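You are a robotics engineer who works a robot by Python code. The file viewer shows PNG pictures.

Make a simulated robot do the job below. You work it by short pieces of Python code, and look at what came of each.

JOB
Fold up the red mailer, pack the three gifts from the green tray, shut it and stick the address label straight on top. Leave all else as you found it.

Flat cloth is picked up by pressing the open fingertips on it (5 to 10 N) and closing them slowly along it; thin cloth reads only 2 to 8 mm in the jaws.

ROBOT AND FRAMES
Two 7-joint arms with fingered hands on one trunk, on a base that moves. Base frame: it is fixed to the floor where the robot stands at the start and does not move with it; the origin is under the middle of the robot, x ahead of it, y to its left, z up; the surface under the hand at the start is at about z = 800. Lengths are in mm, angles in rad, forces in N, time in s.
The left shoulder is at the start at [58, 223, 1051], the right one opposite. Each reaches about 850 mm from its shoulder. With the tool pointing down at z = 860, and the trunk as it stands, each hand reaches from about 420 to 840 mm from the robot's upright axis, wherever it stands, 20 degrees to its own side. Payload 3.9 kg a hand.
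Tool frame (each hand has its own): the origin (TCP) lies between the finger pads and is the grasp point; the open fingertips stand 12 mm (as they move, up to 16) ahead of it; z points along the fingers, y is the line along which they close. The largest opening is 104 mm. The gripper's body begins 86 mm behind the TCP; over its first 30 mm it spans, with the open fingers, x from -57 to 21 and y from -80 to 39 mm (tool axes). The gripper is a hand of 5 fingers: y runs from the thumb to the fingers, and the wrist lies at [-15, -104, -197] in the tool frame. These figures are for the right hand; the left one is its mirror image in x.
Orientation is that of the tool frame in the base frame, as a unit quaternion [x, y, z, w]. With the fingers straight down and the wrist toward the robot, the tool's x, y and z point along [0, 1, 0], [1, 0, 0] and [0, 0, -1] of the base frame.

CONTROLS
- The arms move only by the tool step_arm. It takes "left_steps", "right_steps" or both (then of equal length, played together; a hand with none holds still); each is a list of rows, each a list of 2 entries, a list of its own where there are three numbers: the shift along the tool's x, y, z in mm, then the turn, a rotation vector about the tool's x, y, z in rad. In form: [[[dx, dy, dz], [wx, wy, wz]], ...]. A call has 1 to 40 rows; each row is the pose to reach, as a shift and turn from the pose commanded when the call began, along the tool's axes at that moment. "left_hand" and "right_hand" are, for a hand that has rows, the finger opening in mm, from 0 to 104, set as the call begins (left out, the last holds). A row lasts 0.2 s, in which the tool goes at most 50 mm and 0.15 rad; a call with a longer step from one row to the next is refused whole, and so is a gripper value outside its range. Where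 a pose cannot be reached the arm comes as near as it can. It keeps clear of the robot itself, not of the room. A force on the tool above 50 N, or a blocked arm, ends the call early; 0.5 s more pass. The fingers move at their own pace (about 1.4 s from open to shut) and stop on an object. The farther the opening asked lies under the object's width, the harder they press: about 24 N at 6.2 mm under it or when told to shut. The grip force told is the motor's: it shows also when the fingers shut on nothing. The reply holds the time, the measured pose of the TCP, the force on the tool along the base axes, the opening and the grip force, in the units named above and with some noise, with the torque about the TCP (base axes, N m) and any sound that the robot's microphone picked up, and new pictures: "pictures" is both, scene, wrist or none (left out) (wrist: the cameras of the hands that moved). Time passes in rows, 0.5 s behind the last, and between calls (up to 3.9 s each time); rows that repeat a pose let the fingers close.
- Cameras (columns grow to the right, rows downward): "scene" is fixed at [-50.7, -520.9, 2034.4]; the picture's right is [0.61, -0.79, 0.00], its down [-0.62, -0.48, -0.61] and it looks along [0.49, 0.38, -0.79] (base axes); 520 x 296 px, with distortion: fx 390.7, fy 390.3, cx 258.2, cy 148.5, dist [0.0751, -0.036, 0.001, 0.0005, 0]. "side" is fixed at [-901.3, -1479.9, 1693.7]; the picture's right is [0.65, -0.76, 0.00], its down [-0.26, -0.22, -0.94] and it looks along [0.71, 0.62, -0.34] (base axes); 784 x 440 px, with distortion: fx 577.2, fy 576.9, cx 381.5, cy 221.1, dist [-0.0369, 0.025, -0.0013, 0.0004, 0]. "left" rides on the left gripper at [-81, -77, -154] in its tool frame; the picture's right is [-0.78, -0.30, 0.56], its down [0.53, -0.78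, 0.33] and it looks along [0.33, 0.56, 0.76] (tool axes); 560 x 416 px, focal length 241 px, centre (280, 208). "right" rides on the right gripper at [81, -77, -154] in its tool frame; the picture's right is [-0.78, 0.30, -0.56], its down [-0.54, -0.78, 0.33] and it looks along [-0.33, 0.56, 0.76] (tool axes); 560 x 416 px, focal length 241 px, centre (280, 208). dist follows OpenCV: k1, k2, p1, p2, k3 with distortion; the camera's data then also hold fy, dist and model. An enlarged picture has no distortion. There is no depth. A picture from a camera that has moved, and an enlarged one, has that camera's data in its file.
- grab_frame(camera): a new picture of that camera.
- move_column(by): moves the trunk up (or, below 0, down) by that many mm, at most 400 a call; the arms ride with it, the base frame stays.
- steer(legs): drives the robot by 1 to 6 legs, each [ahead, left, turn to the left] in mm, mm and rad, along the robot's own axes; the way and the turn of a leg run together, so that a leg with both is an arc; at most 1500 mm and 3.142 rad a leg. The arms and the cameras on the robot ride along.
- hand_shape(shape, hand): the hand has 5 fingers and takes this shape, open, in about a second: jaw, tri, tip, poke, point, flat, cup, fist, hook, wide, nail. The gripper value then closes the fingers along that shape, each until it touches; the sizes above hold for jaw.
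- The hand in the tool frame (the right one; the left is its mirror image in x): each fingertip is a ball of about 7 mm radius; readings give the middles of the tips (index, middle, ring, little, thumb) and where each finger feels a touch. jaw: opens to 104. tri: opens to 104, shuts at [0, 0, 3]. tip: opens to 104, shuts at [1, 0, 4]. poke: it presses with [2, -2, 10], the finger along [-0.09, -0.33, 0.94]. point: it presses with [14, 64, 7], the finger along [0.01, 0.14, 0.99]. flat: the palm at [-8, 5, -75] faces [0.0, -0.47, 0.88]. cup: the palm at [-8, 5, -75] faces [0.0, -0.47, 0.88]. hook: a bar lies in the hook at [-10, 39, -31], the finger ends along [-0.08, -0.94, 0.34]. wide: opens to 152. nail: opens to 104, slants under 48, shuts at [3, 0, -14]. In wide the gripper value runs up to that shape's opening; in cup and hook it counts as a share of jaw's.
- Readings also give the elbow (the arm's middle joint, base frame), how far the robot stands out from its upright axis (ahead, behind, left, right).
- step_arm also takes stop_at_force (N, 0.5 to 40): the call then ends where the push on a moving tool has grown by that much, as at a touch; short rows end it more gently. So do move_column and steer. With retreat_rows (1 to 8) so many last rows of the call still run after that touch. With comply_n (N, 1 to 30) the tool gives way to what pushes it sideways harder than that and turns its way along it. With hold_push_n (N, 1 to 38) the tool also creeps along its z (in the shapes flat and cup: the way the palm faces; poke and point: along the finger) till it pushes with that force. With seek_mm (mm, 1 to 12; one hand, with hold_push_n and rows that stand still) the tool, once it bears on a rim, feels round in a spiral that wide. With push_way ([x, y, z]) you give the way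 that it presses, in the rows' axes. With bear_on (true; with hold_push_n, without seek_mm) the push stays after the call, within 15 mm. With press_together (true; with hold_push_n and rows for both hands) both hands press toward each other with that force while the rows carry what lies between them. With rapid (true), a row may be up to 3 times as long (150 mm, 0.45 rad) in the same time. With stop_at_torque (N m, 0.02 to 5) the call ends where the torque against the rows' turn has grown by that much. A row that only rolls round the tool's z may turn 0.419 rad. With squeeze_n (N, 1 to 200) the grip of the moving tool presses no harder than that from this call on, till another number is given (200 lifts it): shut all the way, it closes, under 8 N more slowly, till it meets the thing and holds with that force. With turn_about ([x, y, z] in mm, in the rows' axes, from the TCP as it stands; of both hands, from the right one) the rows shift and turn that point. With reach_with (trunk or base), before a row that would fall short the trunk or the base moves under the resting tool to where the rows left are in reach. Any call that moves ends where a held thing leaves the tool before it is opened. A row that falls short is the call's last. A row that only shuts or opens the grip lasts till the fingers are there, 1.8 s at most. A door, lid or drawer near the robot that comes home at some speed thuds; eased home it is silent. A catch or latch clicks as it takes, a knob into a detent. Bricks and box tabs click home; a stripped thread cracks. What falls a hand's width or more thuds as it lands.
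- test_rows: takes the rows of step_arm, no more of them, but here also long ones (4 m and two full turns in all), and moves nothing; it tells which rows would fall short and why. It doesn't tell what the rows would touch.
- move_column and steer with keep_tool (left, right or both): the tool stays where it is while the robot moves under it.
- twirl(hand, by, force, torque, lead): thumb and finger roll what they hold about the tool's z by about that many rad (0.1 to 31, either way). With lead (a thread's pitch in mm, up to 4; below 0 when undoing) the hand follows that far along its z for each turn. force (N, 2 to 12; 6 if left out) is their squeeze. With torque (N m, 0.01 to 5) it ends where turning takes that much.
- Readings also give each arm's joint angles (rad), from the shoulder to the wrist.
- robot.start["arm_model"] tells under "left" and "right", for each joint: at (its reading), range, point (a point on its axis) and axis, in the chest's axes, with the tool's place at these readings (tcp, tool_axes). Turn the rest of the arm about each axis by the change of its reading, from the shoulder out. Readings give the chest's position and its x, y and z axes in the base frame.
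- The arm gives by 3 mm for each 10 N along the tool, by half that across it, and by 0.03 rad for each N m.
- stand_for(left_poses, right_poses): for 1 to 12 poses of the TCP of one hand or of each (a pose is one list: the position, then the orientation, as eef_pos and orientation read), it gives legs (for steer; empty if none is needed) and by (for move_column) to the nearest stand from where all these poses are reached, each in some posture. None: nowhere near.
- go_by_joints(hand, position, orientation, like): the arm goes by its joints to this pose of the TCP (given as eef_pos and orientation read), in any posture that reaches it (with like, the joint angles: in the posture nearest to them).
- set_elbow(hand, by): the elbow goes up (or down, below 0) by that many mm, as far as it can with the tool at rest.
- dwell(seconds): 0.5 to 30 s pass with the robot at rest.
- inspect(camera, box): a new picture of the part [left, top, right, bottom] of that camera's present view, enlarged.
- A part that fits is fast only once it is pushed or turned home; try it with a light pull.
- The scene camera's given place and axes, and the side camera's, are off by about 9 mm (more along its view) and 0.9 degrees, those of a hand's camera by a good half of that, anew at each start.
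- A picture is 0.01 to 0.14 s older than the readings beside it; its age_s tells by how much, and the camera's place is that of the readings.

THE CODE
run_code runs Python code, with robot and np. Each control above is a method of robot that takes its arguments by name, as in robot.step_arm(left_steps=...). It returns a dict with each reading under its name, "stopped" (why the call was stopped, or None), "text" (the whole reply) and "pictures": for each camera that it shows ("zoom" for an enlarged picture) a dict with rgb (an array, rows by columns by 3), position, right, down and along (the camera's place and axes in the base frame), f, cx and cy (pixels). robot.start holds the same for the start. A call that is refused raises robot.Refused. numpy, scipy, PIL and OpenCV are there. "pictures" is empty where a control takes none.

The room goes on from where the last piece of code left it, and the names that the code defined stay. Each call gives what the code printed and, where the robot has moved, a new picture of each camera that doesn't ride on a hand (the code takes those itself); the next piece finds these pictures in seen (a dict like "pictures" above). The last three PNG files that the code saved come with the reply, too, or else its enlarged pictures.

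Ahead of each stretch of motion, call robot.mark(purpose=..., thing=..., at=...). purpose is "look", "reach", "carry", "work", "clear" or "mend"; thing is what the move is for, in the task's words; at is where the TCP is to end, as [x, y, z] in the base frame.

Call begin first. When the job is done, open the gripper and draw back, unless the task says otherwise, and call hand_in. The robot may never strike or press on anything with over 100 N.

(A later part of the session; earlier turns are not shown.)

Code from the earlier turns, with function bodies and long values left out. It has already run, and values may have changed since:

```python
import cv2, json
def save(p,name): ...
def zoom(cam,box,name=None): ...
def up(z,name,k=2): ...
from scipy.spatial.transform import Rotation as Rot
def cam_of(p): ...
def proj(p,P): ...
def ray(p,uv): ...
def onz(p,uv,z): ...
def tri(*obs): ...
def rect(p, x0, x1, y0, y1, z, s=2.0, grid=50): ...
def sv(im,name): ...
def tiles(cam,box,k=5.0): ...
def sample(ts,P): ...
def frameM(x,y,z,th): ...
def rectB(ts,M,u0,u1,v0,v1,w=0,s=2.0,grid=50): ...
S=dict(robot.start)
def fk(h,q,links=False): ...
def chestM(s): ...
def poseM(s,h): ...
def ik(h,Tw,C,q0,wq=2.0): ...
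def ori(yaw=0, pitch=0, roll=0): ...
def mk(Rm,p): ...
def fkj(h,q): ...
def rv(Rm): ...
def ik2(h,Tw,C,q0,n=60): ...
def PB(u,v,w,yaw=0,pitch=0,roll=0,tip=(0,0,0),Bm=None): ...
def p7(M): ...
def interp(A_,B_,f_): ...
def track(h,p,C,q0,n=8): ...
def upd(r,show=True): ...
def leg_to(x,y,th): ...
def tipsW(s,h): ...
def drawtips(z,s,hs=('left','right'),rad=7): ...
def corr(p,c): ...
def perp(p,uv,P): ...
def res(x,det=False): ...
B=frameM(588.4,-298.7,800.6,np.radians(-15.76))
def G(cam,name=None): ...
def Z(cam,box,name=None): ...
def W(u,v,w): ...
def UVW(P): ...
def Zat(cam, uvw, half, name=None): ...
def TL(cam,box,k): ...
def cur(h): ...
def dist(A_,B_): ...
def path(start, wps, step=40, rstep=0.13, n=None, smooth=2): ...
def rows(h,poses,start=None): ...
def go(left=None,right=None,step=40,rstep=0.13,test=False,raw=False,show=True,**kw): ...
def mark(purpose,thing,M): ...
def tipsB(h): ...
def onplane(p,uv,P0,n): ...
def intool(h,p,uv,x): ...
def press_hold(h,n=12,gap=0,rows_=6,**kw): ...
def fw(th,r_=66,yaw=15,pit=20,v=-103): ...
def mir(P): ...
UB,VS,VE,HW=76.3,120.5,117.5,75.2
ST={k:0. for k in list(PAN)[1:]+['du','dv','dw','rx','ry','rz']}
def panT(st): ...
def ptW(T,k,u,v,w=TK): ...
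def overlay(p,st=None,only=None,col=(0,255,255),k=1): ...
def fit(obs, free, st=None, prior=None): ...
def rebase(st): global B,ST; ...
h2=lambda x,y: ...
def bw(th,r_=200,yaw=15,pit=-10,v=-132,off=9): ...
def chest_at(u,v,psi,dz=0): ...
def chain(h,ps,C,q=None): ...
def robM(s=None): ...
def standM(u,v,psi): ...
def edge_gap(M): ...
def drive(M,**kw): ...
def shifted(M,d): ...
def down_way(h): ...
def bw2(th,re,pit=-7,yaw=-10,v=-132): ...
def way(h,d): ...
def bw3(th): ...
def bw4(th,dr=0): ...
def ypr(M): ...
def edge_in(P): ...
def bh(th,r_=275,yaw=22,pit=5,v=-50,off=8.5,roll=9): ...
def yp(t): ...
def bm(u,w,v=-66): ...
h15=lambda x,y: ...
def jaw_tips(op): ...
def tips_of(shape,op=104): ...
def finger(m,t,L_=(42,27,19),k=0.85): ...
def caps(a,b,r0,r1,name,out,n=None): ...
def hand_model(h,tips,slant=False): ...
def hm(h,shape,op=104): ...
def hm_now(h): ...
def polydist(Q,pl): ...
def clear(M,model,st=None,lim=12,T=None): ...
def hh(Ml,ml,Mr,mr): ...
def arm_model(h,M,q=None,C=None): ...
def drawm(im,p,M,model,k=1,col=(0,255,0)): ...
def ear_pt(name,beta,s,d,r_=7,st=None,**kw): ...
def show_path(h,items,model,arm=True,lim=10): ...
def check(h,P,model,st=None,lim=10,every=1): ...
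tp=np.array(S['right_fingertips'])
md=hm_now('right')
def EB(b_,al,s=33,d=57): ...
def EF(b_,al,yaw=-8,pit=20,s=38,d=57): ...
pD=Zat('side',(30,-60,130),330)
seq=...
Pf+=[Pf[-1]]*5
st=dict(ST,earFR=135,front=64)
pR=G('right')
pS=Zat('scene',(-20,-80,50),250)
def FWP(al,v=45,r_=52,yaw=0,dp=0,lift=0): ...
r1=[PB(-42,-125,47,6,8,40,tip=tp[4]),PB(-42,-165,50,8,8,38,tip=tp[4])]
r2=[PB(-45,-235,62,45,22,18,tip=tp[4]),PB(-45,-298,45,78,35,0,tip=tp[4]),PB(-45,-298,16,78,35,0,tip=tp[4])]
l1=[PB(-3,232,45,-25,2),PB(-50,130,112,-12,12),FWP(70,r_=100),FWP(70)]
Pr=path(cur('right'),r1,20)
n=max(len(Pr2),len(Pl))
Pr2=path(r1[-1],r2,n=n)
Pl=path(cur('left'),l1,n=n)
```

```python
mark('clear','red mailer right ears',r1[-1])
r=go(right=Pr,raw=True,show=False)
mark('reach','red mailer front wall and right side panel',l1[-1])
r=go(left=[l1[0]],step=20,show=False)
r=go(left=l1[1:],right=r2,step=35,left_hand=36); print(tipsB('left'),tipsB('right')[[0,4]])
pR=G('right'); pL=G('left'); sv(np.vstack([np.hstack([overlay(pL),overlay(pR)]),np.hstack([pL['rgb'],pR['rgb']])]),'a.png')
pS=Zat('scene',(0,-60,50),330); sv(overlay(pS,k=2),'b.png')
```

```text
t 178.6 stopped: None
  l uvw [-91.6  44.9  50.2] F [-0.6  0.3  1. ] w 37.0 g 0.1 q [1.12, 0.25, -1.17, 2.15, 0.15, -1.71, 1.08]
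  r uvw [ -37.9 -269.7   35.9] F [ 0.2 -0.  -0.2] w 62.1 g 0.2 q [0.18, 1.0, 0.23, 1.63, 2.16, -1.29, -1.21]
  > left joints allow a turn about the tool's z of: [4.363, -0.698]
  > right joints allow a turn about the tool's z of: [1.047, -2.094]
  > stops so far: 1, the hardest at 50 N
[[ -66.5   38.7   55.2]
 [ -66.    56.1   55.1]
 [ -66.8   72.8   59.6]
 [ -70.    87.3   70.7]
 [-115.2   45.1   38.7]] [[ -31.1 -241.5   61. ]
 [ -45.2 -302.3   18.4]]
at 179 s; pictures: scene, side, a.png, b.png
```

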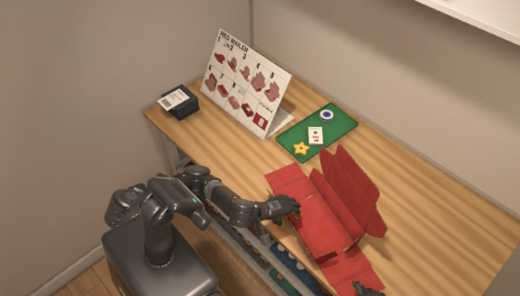

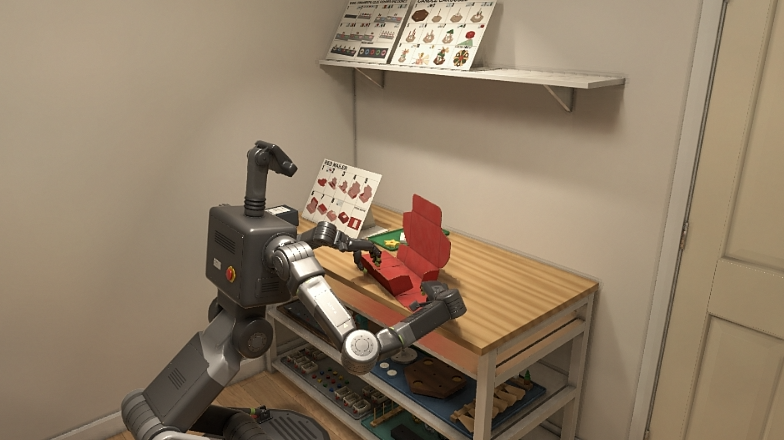

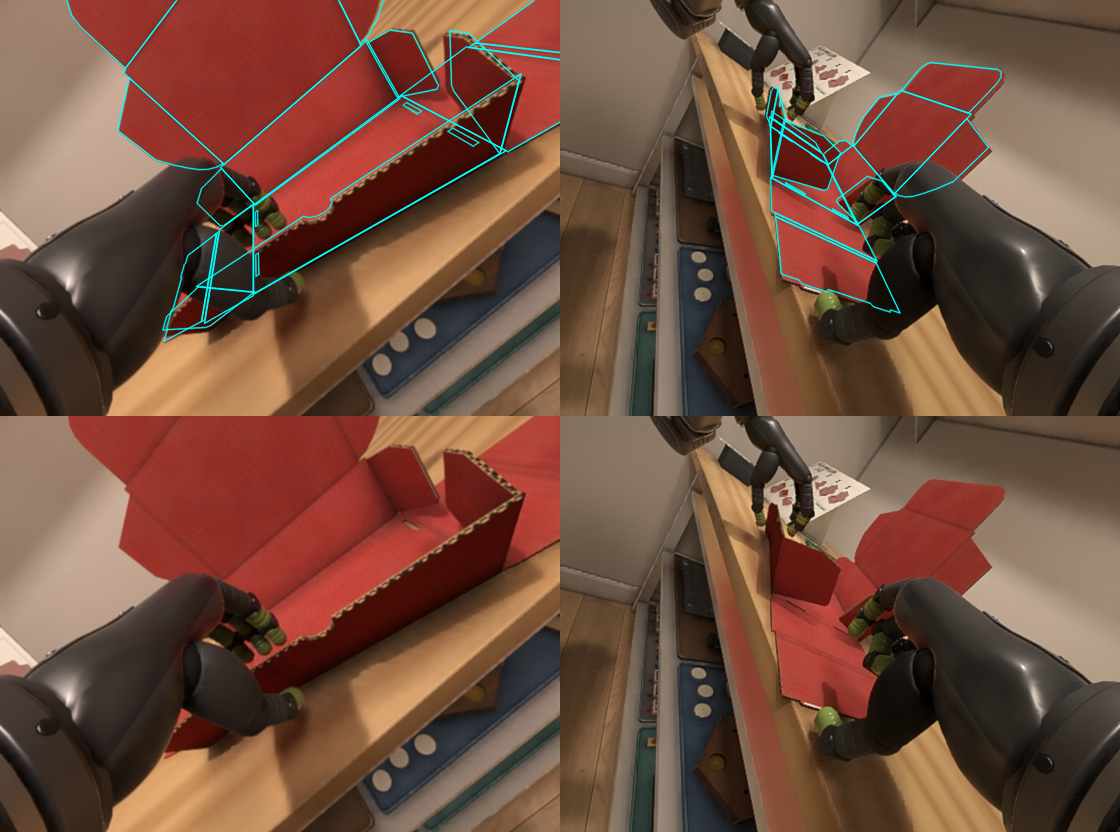

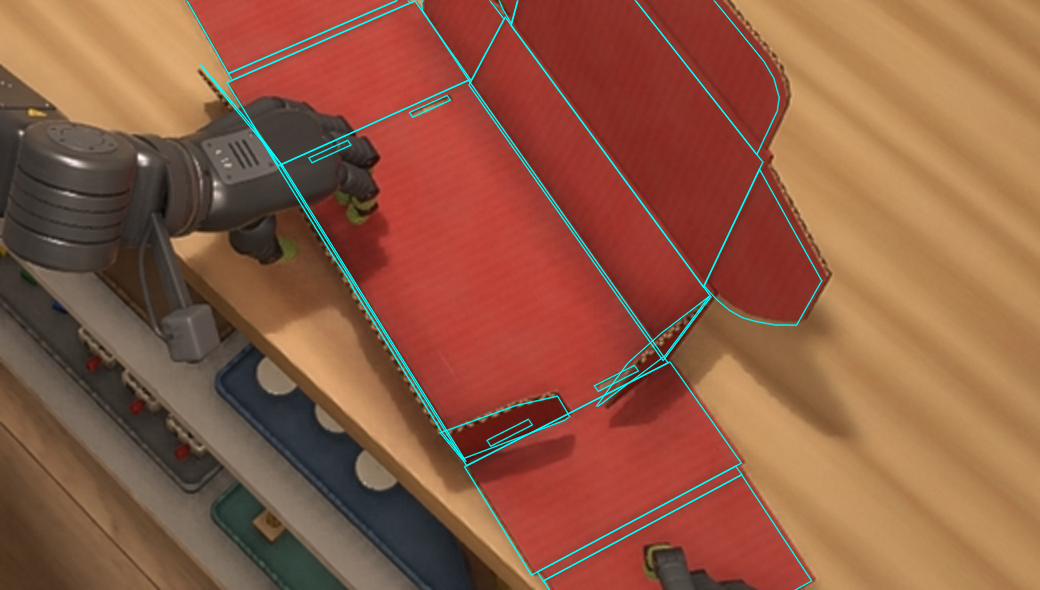

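```python
def table_clear(model,M=np.eye(4)):
    P=model[0]@M[:3,:3].T+M[:3,3]; e=np.array([edge_in(p) for p in P]); dz=P[:,2]-B[2,3]
    d=np.where(e>0,dz,np.hypot(e,np.maximum(dz,0)))-model[1]; i=d.argmin(); return round(float(d[i])),model[2][i]
def arm_now(h):
    C=chestM(S); ps=fkj(h,np.array(S[h+'_joint angles']))[3]@C[:3,:3].T+C[:3,3]; o=[]
    caps(ps[5],ps[4]+(ps[4]-ps[5])*.35,42,46,'forearm',o); o.append((ps[3],62,'elbow')); caps(ps[3],ps[1],50,50,'upper',o)
    return (np.array([a for a,_,_ in o]),np.array([r_ for _,r_,_ in o]),[n for _,_,n in o])
for h in('left','right'): print(h,S[h+'_elbow'],edge_in(np.array(S[h+'_elbow'])),table_clear(arm_now(h)),table_clear(hm_now(h),cur(h)))
print(ypr(cur('right')),ypr(cur('left')))
```

```text
left [424.9, 153.0, 868.9] -78.7309737840789 (43, 'elbow') (31, 'thumb3')
right [41.7, -580.9, 879.9] -353.94394957958247 (110, 'forearm') (11, 'thumb3')
[77.7 35.1  0.3] [ 0.2 19.7  0.1]
at 179 s; pictures: none, as the robot has not moved
```

```python
g=FWP(69.5)
mark('reach','red mailer front wall',g)
r=go(left=[g]*4,raw=True,left_hand=0,squeeze_n=15)
def tilt(M,deg):
    Hn=B@mk(np.eye(3),[UB,0,0]); return Hn@mk(Rot.from_euler('y',deg,degrees=True).as_matrix(),[0,0,0])@np.linalg.inv(Hn)@M
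wps=[tilt(FWP(70+k*.5),k) for k in(3,6,9,12)]
mark('work','red mailer front wall',wps[-1])
r=go(left=wps,step=12)
st=dict(ST,ry=12,dw=15.9,du=1.7,front=76)
pR=G('right'); pL=G('left'); sv(np.vstack([np.hstack([overlay(pL,st),overlay(pR,st)]),np.hstack([pL['rgb'],pR['rgb']])]),'a.png')
pD=Zat('side',(0,-220,30),180); sv(overlay(pD,st),'b.png')
```

```text
t 179.9 stopped: None
  l uvw [-94.7  44.5  51. ] F [-0.8  0.2 -0.4] w 8.7 g 0.0 q [1.11, 0.26, -1.18, 2.16, 0.13, -1.7, 1.09]
  r uvw [ -37.8 -269.6   35.8] F [0.7 0.8 0.5] w 62.1 g 0.1 q [0.18, 1.0, 0.23, 1.63, 2.16, -1.29, -1.21]
  > left joints allow a turn about the tool's z of: [4.363, -0.698]
  > stops so far: 1, the hardest at 50 N
t 181.6 stopped: None
  l uvw [-76.4  45.2  83.8] F [0.5 0.  0.3] w 0.0 g 15.1 q [1.38, 0.2, -1.09, 1.9, 0.67, -1.78, 1.07]
  r uvw [ -37.8 -269.6   35.8] F [0.1 0.8 0.4] w 62.1 g 0.0 q [0.17, 1.02, 0.22, 1.63, 2.18, -1.28, -1.22]
  > left_touch: [[-3.9, -0.4, 3.6], [10.7, -3.2, 4.4], [27.9, -3.4, 2.0], -, [0.5, -5.0, 1.8]]
  > left joints allow a turn about the tool's z of: [3.665, -2.094]
  > stops so far: 1, the hardest at 50 N
at 182 s; pictures: scene, side, a.png, b.png
```

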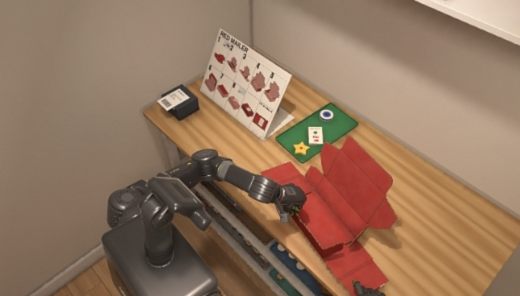

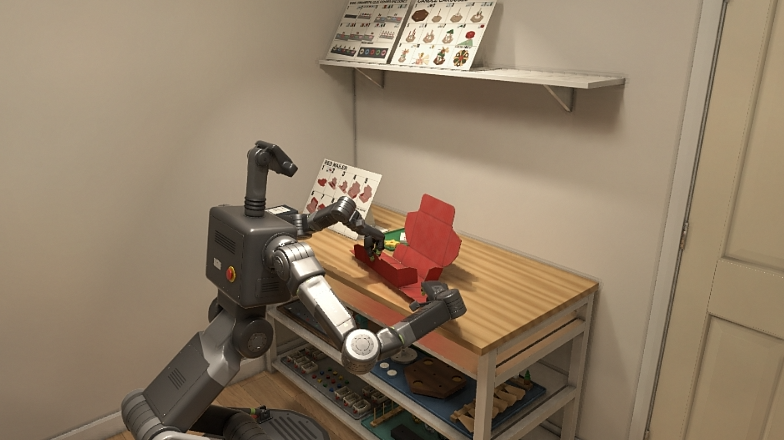

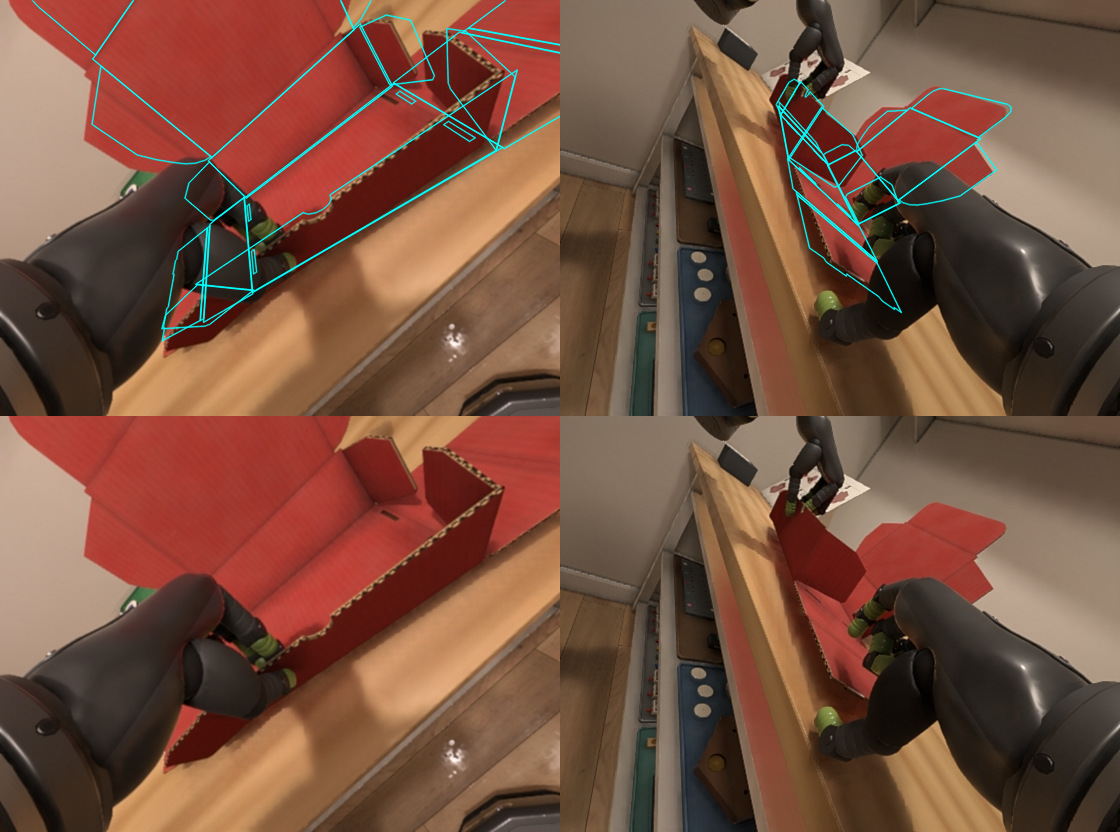

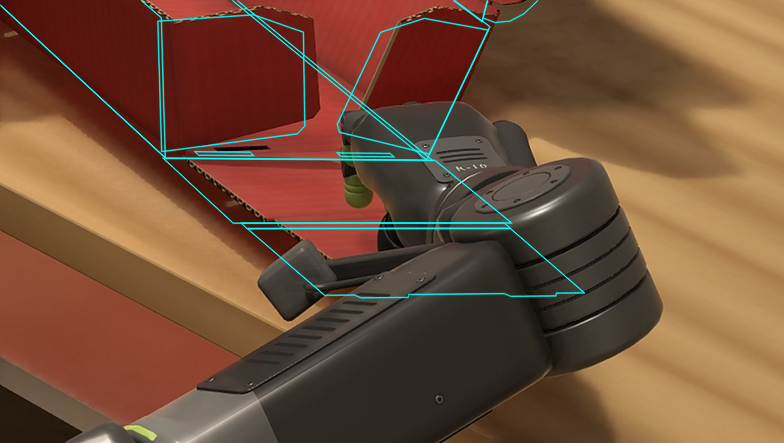

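```python
zr=Zat('right',(-40,-270,25),60); sv(cv2.resize(zr['rgb'],None,fx=2,fy=2),'a.png')
pS=Zat('scene',(0,-40,50),400); sv(cv2.resize(pS['rgb'],None,fx=2,fy=2),'b.png')
```

```text
at 182 s; pictures: a.png, b.png
```

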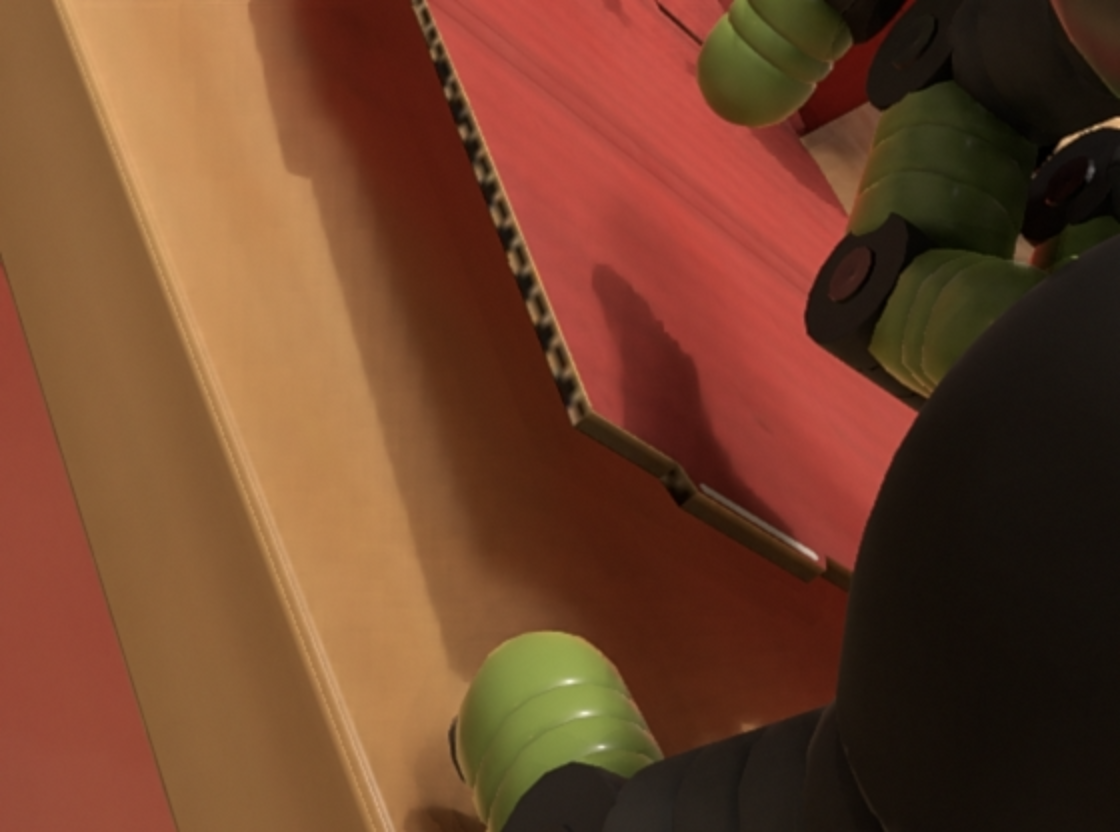

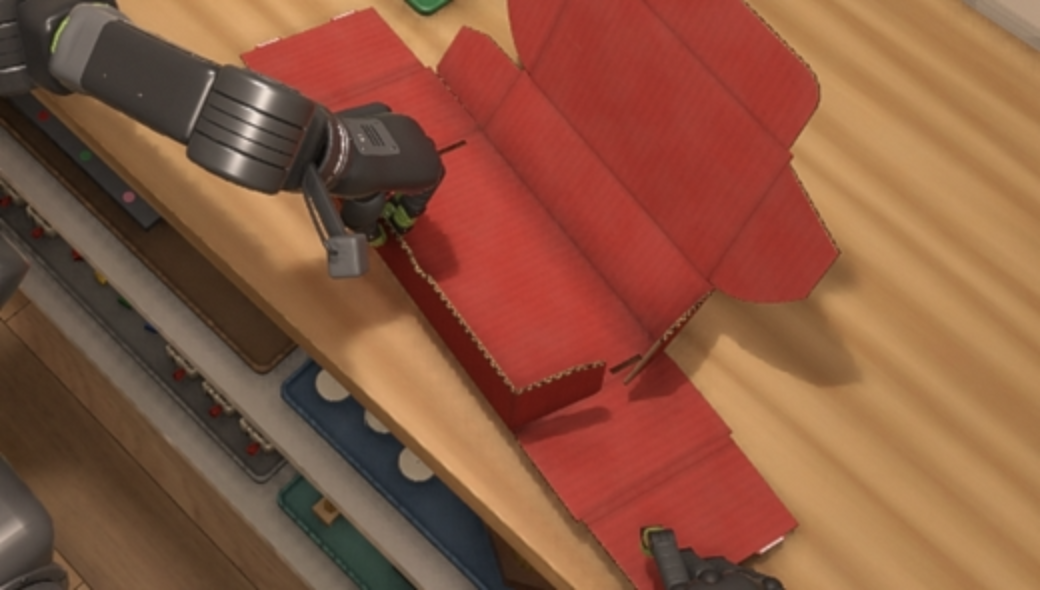

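```python
obs=[(zr,h2(591,410),'rollR',(-70.8,-275.3)),(pS,h2(798,526),'rollR',(70.8,-275.3)),(pS,h2(373,7),'rollL',(70.8,275.3)),(pS,h2(240,57),'rollL',(-70.8,275.3)),(pS,h2(731,433),'sideR',(77.8,-196.4)),(pS,h2(578,521),'sideR',(-77.8,-196.4)),
(pL,(390,99),'base',(40.5,-114.3)),(pS,h2(464,27),'earBL',(133.7,189.9)),(pS,h2(840,253),'flapR',(271.6,-175.5)),(pS,h2(711,292),'back',(151.5,-117.5)),(pS,h2(517,392),'front',(-151.5,-117.5,1.5)),(pL,(502,73),'front',(-151.5,-117.5,1.5))]
st=fit(obs,['du','dv','dw','rx','ry','rz','front','back','lid'],st); T=panT(st)
for p in((-70.8,-275.3),(-40,-278),(0,-275.3),(70.8,-275.3)): print(p,UVW(ptW(T,'rollR',*p,0)).round(1))
print(UVW(ptW(T,'base',76.3,120,0)).round(1),UVW(ptW(T,'base',76.3,-120,0)).round(1),UVW(ptW(T,'base',-76.3,-120,0)).round(1),UVW(ptW(T,'base',-76.3,120,0)).round(1))
print(np.linalg.inv(T['front'])@cur('left'))
```

```text
{'du': 5.3, 'dv': 6.7, 'dw': 12.3, 'rx': -0.2, 'ry': 11.2, 'rz': 4.4, 'front': 73.6, 'back': 74.6, 'lid': 10.3} res [-0.7 -0.6  0.2 -0.6 -0.1  0.9  0.7 -0.7  0.7 -0.2 -0.3  0.5  0.3  0.5
 -1.1 -0.2  0.3  0.7  0.6 -0.7 -0.3  0.5 -0.3 -0.5]
(-70.8, -275.3) [ -42.4 -273.1   26.9]
(-40, -278) [ -12.1 -273.5   20.9]
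(0, -275.3) [  26.8 -267.8   13.1]
(70.8, -275.3) [  96.1 -262.4   -0.6]
[ 70.5 132.1  -3. ] [  89.3 -107.1   -2.2] [ -59.9 -118.7   27.5] [-78.7 120.5  26.7]
[[ 8.94002499e-03  6.54856794e-02  9.97813460e-01 -1.31827967e+02]
 [ 9.96383572e-01 -8.49030102e-02 -3.35509879e-03  4.45529107e+01]
 [ 8.44976555e-02  9.94234934e-01 -6.60078902e-02  2.66407662e+00]
 [ 0.00000000e+00  0.00000000e+00  0.00000000e+00  1.00000000e+00]]
at 182 s; pictures: none, as the robot has not moved
```

```python
st['dw']=14.3; Gl=np.linalg.inv(panT(st)['front'])@cur('left')
st.update(du=3.8,dw=0,rx=0,ry=0); rebase(st)
g1=PB(-40,-290,12,78,35,tip=tp[4]); g2=PB(-40,-264,11.5,78,35,tip=tp[4])
mark('reach','red mailer right side panel',g2)
r=go(right=[g1,g2],step=12); print(tipsB('right')[[0,4]])
zr=Zat('right',(-40,-270,25),60); save(zr,'a.png')
def LF(al,ry=0,dz=0): return shifted(tilt(panT(dict(ST,front=al))['front']@Gl,ry),(0,0,dz))
wps=[LF(78,8),LF(83,4),LF(88,0,0.5)]
mark('work','red mailer front wall',wps[-1])
r=go(left=wps,step=10)
r=go(left=[cur('left')]*4,raw=True,hold_push_n=9,bear_on=True,push_way=down_way('left'))
ST['front']=88; st=dict(ST,sideR=7)
pR=G('right'); pL=G('left'); sv(np.vstack([np.hstack([overlay(pL,st),overlay(pR,st)]),np.hstack([pL['rgb'],pR['rgb']])]),'b.png')
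```

```text
B [ 585.2 -274.6  800.6] -20.33
t 183.4 stopped: None
  l uvw [-76.9  44.6  83.8] F [-0.3  0.6  0.7] w 0.0 g 15.1 q [1.38, 0.2, -1.09, 1.9, 0.67, -1.79, 1.07]
  r uvw [ -34.5 -231.4   30.5] F [ 0.2 -0.2 -0.5] w 62.1 g 0.1 q [0.43, 0.95, -0.0, 1.54, 2.11, -1.31, -1.22]
  > left_touch: [[-4.1, -0.5, 4.2], [9.9, -1.7, 4.1], [27.9, -4.2, 0.5], -, [1.9, -4.8, 2.3]]
  > right_touch: [-, -, -, -, [-2.3, -43.3, -22.9]]
  > right joints allow a turn about the tool's z of: [1.047, -2.094]
  > stops so far: 1, the hardest at 50 N
[[ -28.  -203.    55.5]
 [ -41.7 -264.9   12.1]]
t 184.5 stopped: None
  l uvw [-76.1  43.9  55.5] F [-1.1  0.1  0.3] w 0.0 g 15.6 q [1.38, 0.22, -1.16, 1.87, 0.71, -1.72, 1.1]
  r uvw [ -34.7 -231.1   30.3] F [-0.9 -0.1 -1.5] w 62.0 g 0.0 q [0.43, 0.95, -0.0, 1.55, 2.11, -1.31, -1.22]
  > left_touch: [[-4.4, -1.4, 4.9], [10.1, -1.9, 3.8], [28.2, -3.8, 1.1], -, [1.7, -4.9, 2.5]]
  > right_touch: [-, -, -, -, [-1.9, -42.6, -21.6]]
  > left joints allow a turn about the tool's z of: [3.316, -2.269]
  > stops so far: 1, the hardest at 50 N
t 185.4 stopped: None
  l uvw [-75.4  45.7  53. ] F [-1.  -0.5  9.4] w 0.0 g 15.3 q [1.38, 0.22, -1.16, 1.86, 0.71, -1.72, 1.1]
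  r uvw [ -35.  -231.4   30.3] F [ 0.4  0.8 -0.4] w 62.4 g 0.0 q [0.44, 0.95, -0.0, 1.54, 2.11, -1.31, -1.22]
  > left_touch: [[-4.5, -0.6, 5.6], [10.2, -2.5, 4.4], [28.6, -4.1, 0.2], -, [1.1, -4.8, 3.0]]
  > right_touch: [-, -, -, -, [-0.9, -43.2, -20.0]]
  > left joints allow a turn about the tool's z of: [3.316, -2.269]
  > stops so far: 1, the hardest at 50 N
at 185 s; pictures: scene, side, a.png, b.png
```

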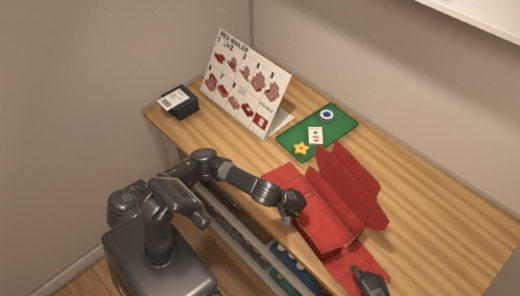

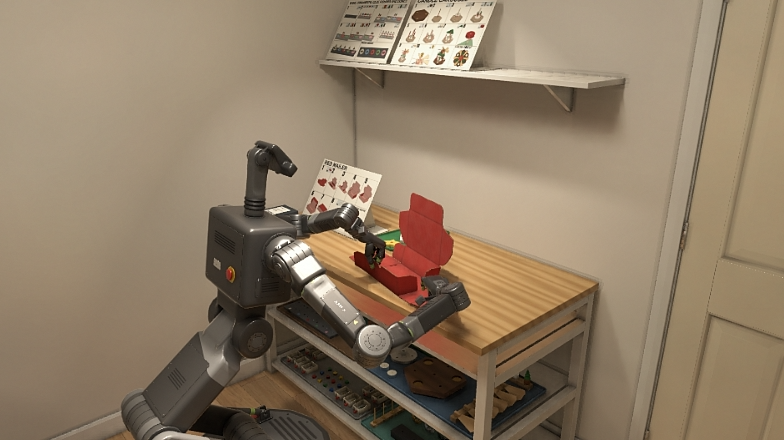

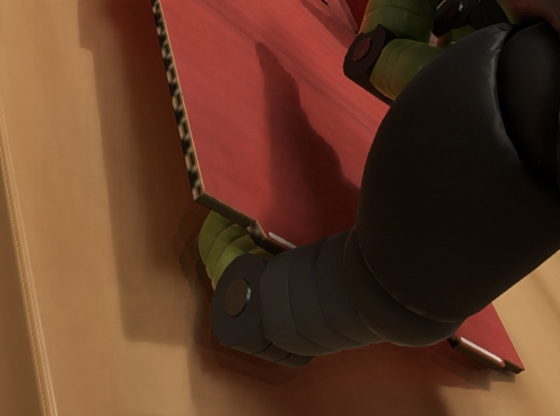

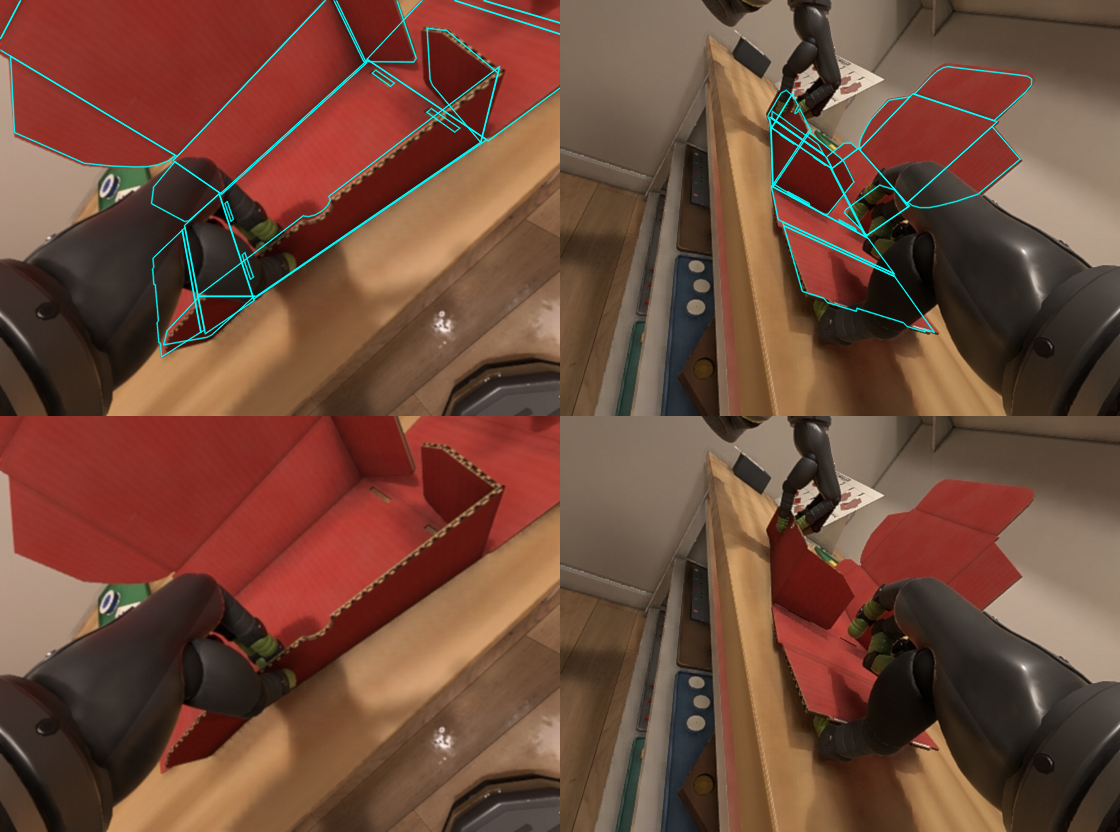

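```python
Gl=np.linalg.inv(panT(ST)['front'])@cur('left')
def SW(th,r_=144,sg=-1,u=-40,yaw=78,pit=35,off=9.5,tip=None):
    t=np.radians(th); x_=r_*np.cos(t)+off*np.sin(t); z_=r_*np.sin(t)-off*np.cos(t)
    return PB(u,sg*(VS+x_),1.5+z_,-sg*yaw,pit,tip=tp[4] if tip is None else tip)
wr=[SW(t,145,u=np.interp(t,[0,90],[-41,-36])) for t in range(14,99,6)]
Pr=path(cur('right'),wr,18); n=len(Pr)
Pl=[LF(a) for a in np.interp(np.arange(n),[0,1,2,n-1],[83,79,78,78])]
show_path('right',[(t,SW(t,145),dict(ST,sideR=t-6,spineR=6,rollR=6,earFR=90,earBR=90)) for t in(20,50,80,98)],md)
go(right=Pr,left=Pl,raw=True,test=True)
mark('work','red mailer right side wall',Pr[-1])
r=go(right=Pr,left=Pl,raw=True); print(tipsB('right')[[0,4]])
st=dict(ST,front=78,sideR=90,spineR=7,rollR=7,earFR=90,earBR=90)
pR=G('right'); pL=G('left'); sv(np.vstack([np.hstack([overlay(pL,st),overlay(pR,st)]),np.hstack([pL['rgb'],pR['rgb']])]),'b.png')
pS=Zat('scene',(0,-80,70),260); sv(overlay(pS,st,k=2),'a.png')
```

```text
20 ik 0 q4 1.6 q6 -1.3 {'rollR': (-8, 'thumb3'), 'table*': (18, 'elbow')}
50 ik 0 q4 1.7 q6 -1.3 {'rollR': (-1, 'thumb3')}
80 ik 0 q4 1.8 q6 -1.2 {'rollR': (-1, 'thumb3')}
98 ik 0 q4 1.8 q6 -1.1 {'rollR': (-1, 'thumb3')}
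test: every row is in reach
left fingertips at the last pose, as now bent (base frame): [[523.0, -208.0, 844.0], [529.0, -195.0, 846.0], [534.0, -177.0, 848.0], [539.0, -165.0, 861.0], [513.0, -198.0, 844.0]]
right fingertips at the last pose, as now bent (base frame): [[548.0, -312.0, 989.0], [524.0, -366.0, 1002.0], [534.0, -381.0, 1006.0], [541.0, -392.0, 1010.0], [514.0, -365.0, 946.0]]
t 188.6 stopped: None
  l uvw [-84.3  43.7  52.5] F [-1.   0.3  9.2] w 0.0 g 14.8 q [1.34, 0.26, -1.23, 2.02, 0.52, -1.7, 1.18]
  r uvw [-27.8 -76.9 164.5] F [ 1.1 -1.  -0.6] w 62.0 g 0.0 q [0.94, 0.85, -0.34, 1.8, 1.87, -1.14, -0.62]
  > left_touch: [[-4.4, -0.9, 5.2], [10.3, -1.9, 3.9], [27.3, -3.9, 0.8], -, [0.4, -5.1, 2.0]]
  > right_touch: [-, -, -, -, [3.1, -37.9, 2.7]]
  > left joints allow a turn about the tool's z of: [3.491, -1.745]
  > right joints allow a turn about the tool's z of: [3.142, -2.618]
  > stops so far: 1, the hardest at 50 N
[[ -21.3  -48.4  189.4]
 [ -34.9 -111.1  146.8]]
at 189 s; pictures: scene, side, b.png, a.png
```

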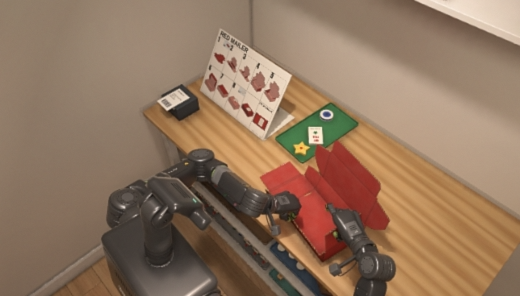

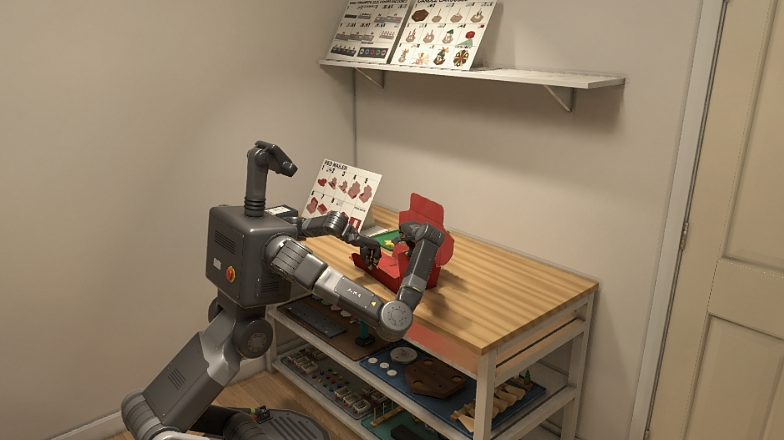

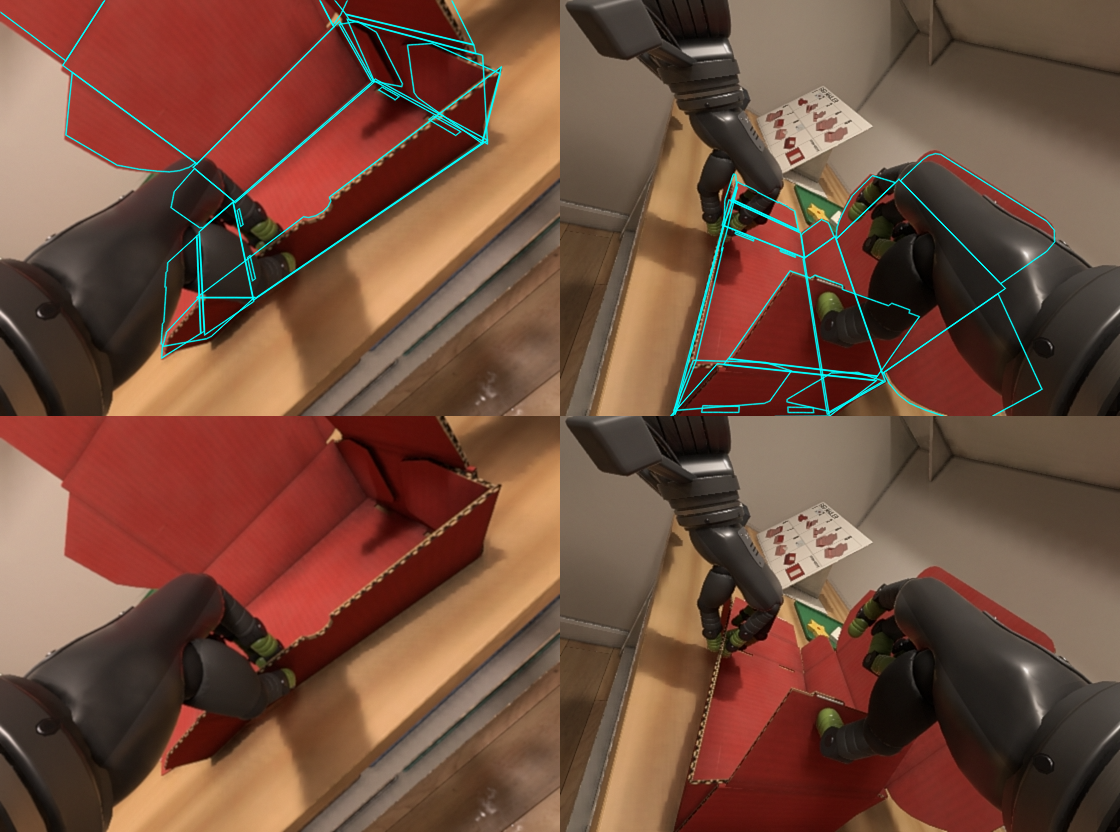

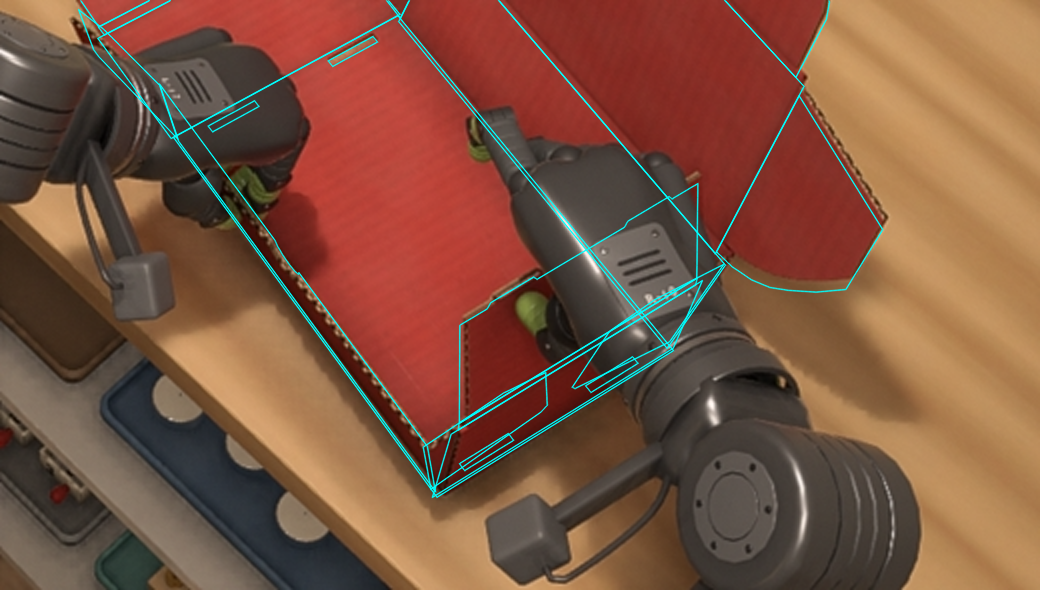

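```python
zl=Zat('left',(0,-118,55),115); sv(np.hstack([overlay(zl,st,only=['sideR','spineR','rollR','earBR','earFR','back','front']),zl['rgb']]),'a.png')
zr=Z('right',[100,250,380,416]); sv(cv2.resize(zr['rgb'],None,fx=2,fy=2),'b.png')
zd=Zat('side',(0,-118,70),130); sv(np.vstack([overlay(zd,st,only=['sideR','spineR','rollR','earBR','earFR','back','front']),zd['rgb']]),'c.png')
```

```text
at 189 s; pictures: a.png, b.png, c.png
```

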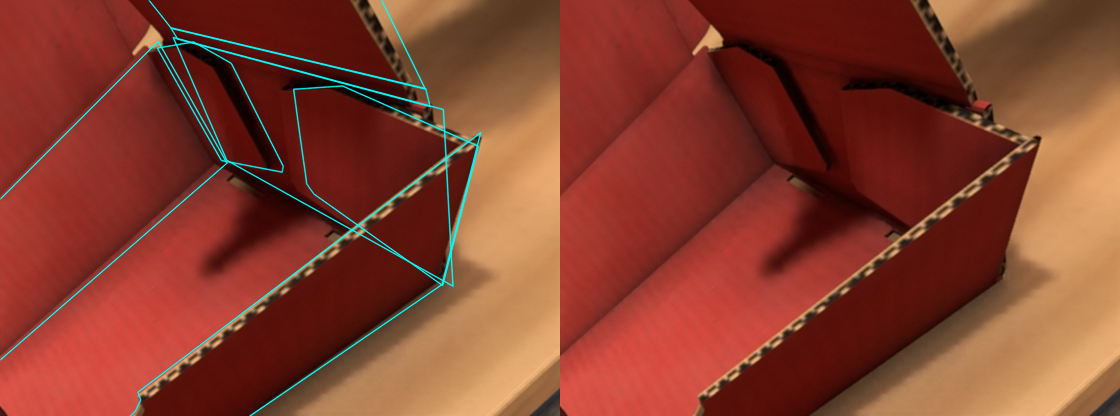

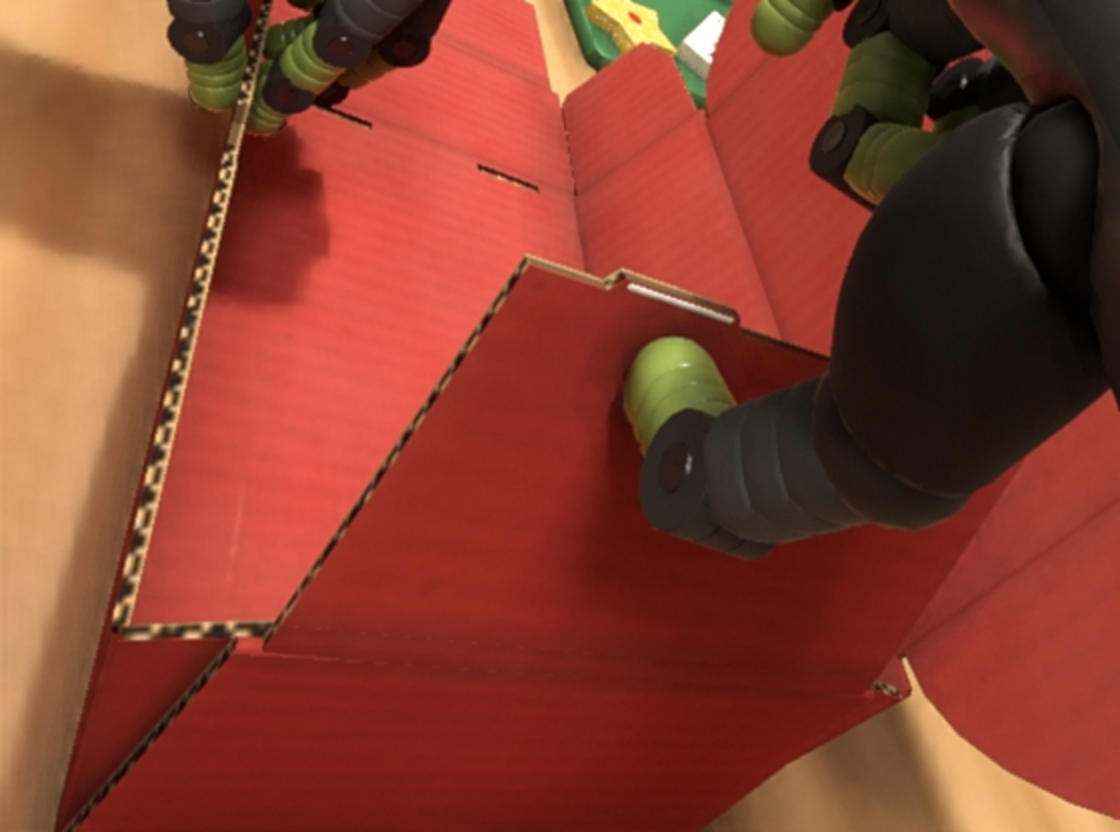

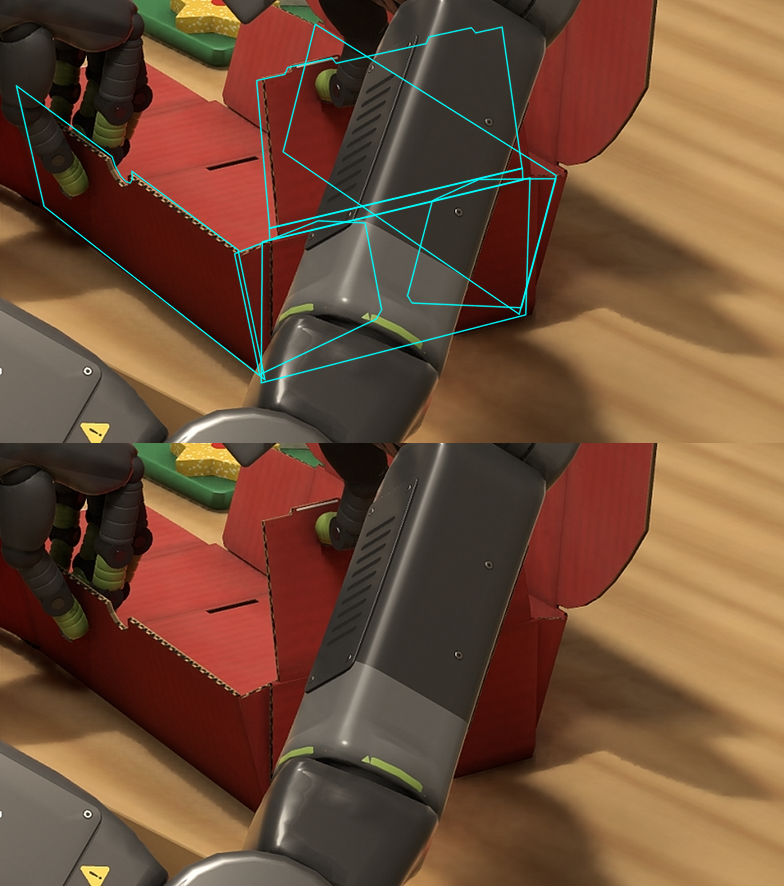

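```python
ST.update(front=79,sideR=93,spineR=5,rollR=5,earFR=98,earBR=98,back=74)
def RO(g,r_=64,sg=-1,u=-10,yaw=80,pit=30,off=9.5,tip=None,px=-4,pz=79,roll=0):
    t=np.radians(g); x_=px-r_*np.sin(t)+off*np.cos(t); z_=pz+r_*np.cos(t)+off*np.sin(t)
    return PB(u,sg*(VS+x_),1.5+z_,-sg*yaw,pit,roll,tip=tp[4] if tip is None else tip)
ml=hm_now('left')
for g_,u_,pit in((13,-35,35),(30,-25,35),(50,-15,35),(70,-10,35),(90,-10,33),(105,-10,28),(120,-10,20)):
    M=RO(g_,u=u_,pit=pit); print(g_,hh(LF(89),ml,M,md),clear(M,md,dict(ST,spineR=(g_-3)/2,rollR=(g_-3)/2,front=89,back=85)))
```

```text
13 (89, 'palm', 'index3') {'rollR': (0, 'thumb3')}
30 (77, 'palm', 'index3') {'rollR': (0, 'thumb3')}
50 (62, 'index1', 'index3') {'rollR': (0, 'thumb3')}
70 (47, 'index1', 'index3') {'rollR': (0, 'thumb3')}
90 (35, 'index1', 'index3') {'rollR': (-1, 'thumb3')}
105 (29, 'index1', 'index2') {'rollR': (-2, 'thumb3')}
120 (26, 'index1', 'index1') {'rollR': (-2, 'thumb3')}
at 189 s; pictures: none, as the robot has not moved
```

```python
mark('work','red mailer front wall',LF(89))
r=go(left=[LF(89)],step=4,rstep=0.05)
wr=[RO(g_,u=np.interp(g_,[13,70],[-35,-15]),pit=35) for g_ in range(20,91,10)]
mark('work','red mailer right roll-over flap',wr[-1])
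Pr=path(cur('right'),wr,14); Pr+=[Pr[-1]]*2
r=go(right=Pr,raw=True,stop_at_force=8); print(tipsB('right')[[0,4]])
st=dict(ST,front=89,spineR=43,rollR=44)
zl=Zat('left',(0,-118,55),115); sv(np.hstack([overlay(zl,st,only=['sideR','spineR','rollR','earBR','earFR','back','front']),zl['rgb']]),'a.png')
pR=G('right'); sv(np.hstack([overlay(pR,st),pR['rgb']]),'b.png')
zd=Zat('side',(0,-100,90),170); sv(np.vstack([overlay(zd,st),zd['rgb']]),'c.png')
```

```text
t 189.9 stopped: None
  l uvw [-74.9  44.   53.1] F [-1.3 -2.4  7.9] w 0.0 g 14.5 q [1.37, 0.22, -1.15, 1.85, 0.72, -1.72, 1.09]
  r uvw [-27.7 -77.3 164.7] F [ 1.2 -1.3  0. ] w 62.2 g 0.1 q [0.94, 0.85, -0.34, 1.8, 1.87, -1.14, -0.62]
  > left_touch: [[-3.7, -1.7, 4.5], [10.1, -2.8, 4.7], [25.6, -4.4, 1.5], -, [0.3, -5.5, 2.6]]
  > right_touch: [-, -, -, -, [5.0, -37.6, 3.1]]
  > left joints allow a turn about the tool's z of: [3.142, -1.571]
  > stops so far: 1, the hardest at 50 N
t 193.9 stopped: None
  l uvw [-75.1  46.2  52.3] F [ 0.5 -1.6  8. ] w 0.0 g 15.2 q [1.37, 0.22, -1.15, 1.85, 0.72, -1.72, 1.09]
  r uvw [ -9.9 -20.4 109.1] F [-0.3 -1.1  3.1] w 62.4 g 0.1 q [0.92, 0.7, -0.45, 1.72, 1.76, -1.08, -0.71]
  > left_touch: [[-3.4, -0.7, 5.6], [9.6, -2.3, 3.9], [26.9, -4.2, 1.3], -, [0.7, -5.1, 2.5]]
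  > right_touch: [-, -, -, -, [-2.9, -39.6, 5.1]]
  > right joints allow a turn about the tool's z of: [3.142, -2.618]
  > stops so far: 1, the hardest at 50 N
[[ -4.4   8.3 134. ]
 [-15.6 -54.1  90.2]]
at 194 s; pictures: scene, side, a.png, b.png, c.png
```

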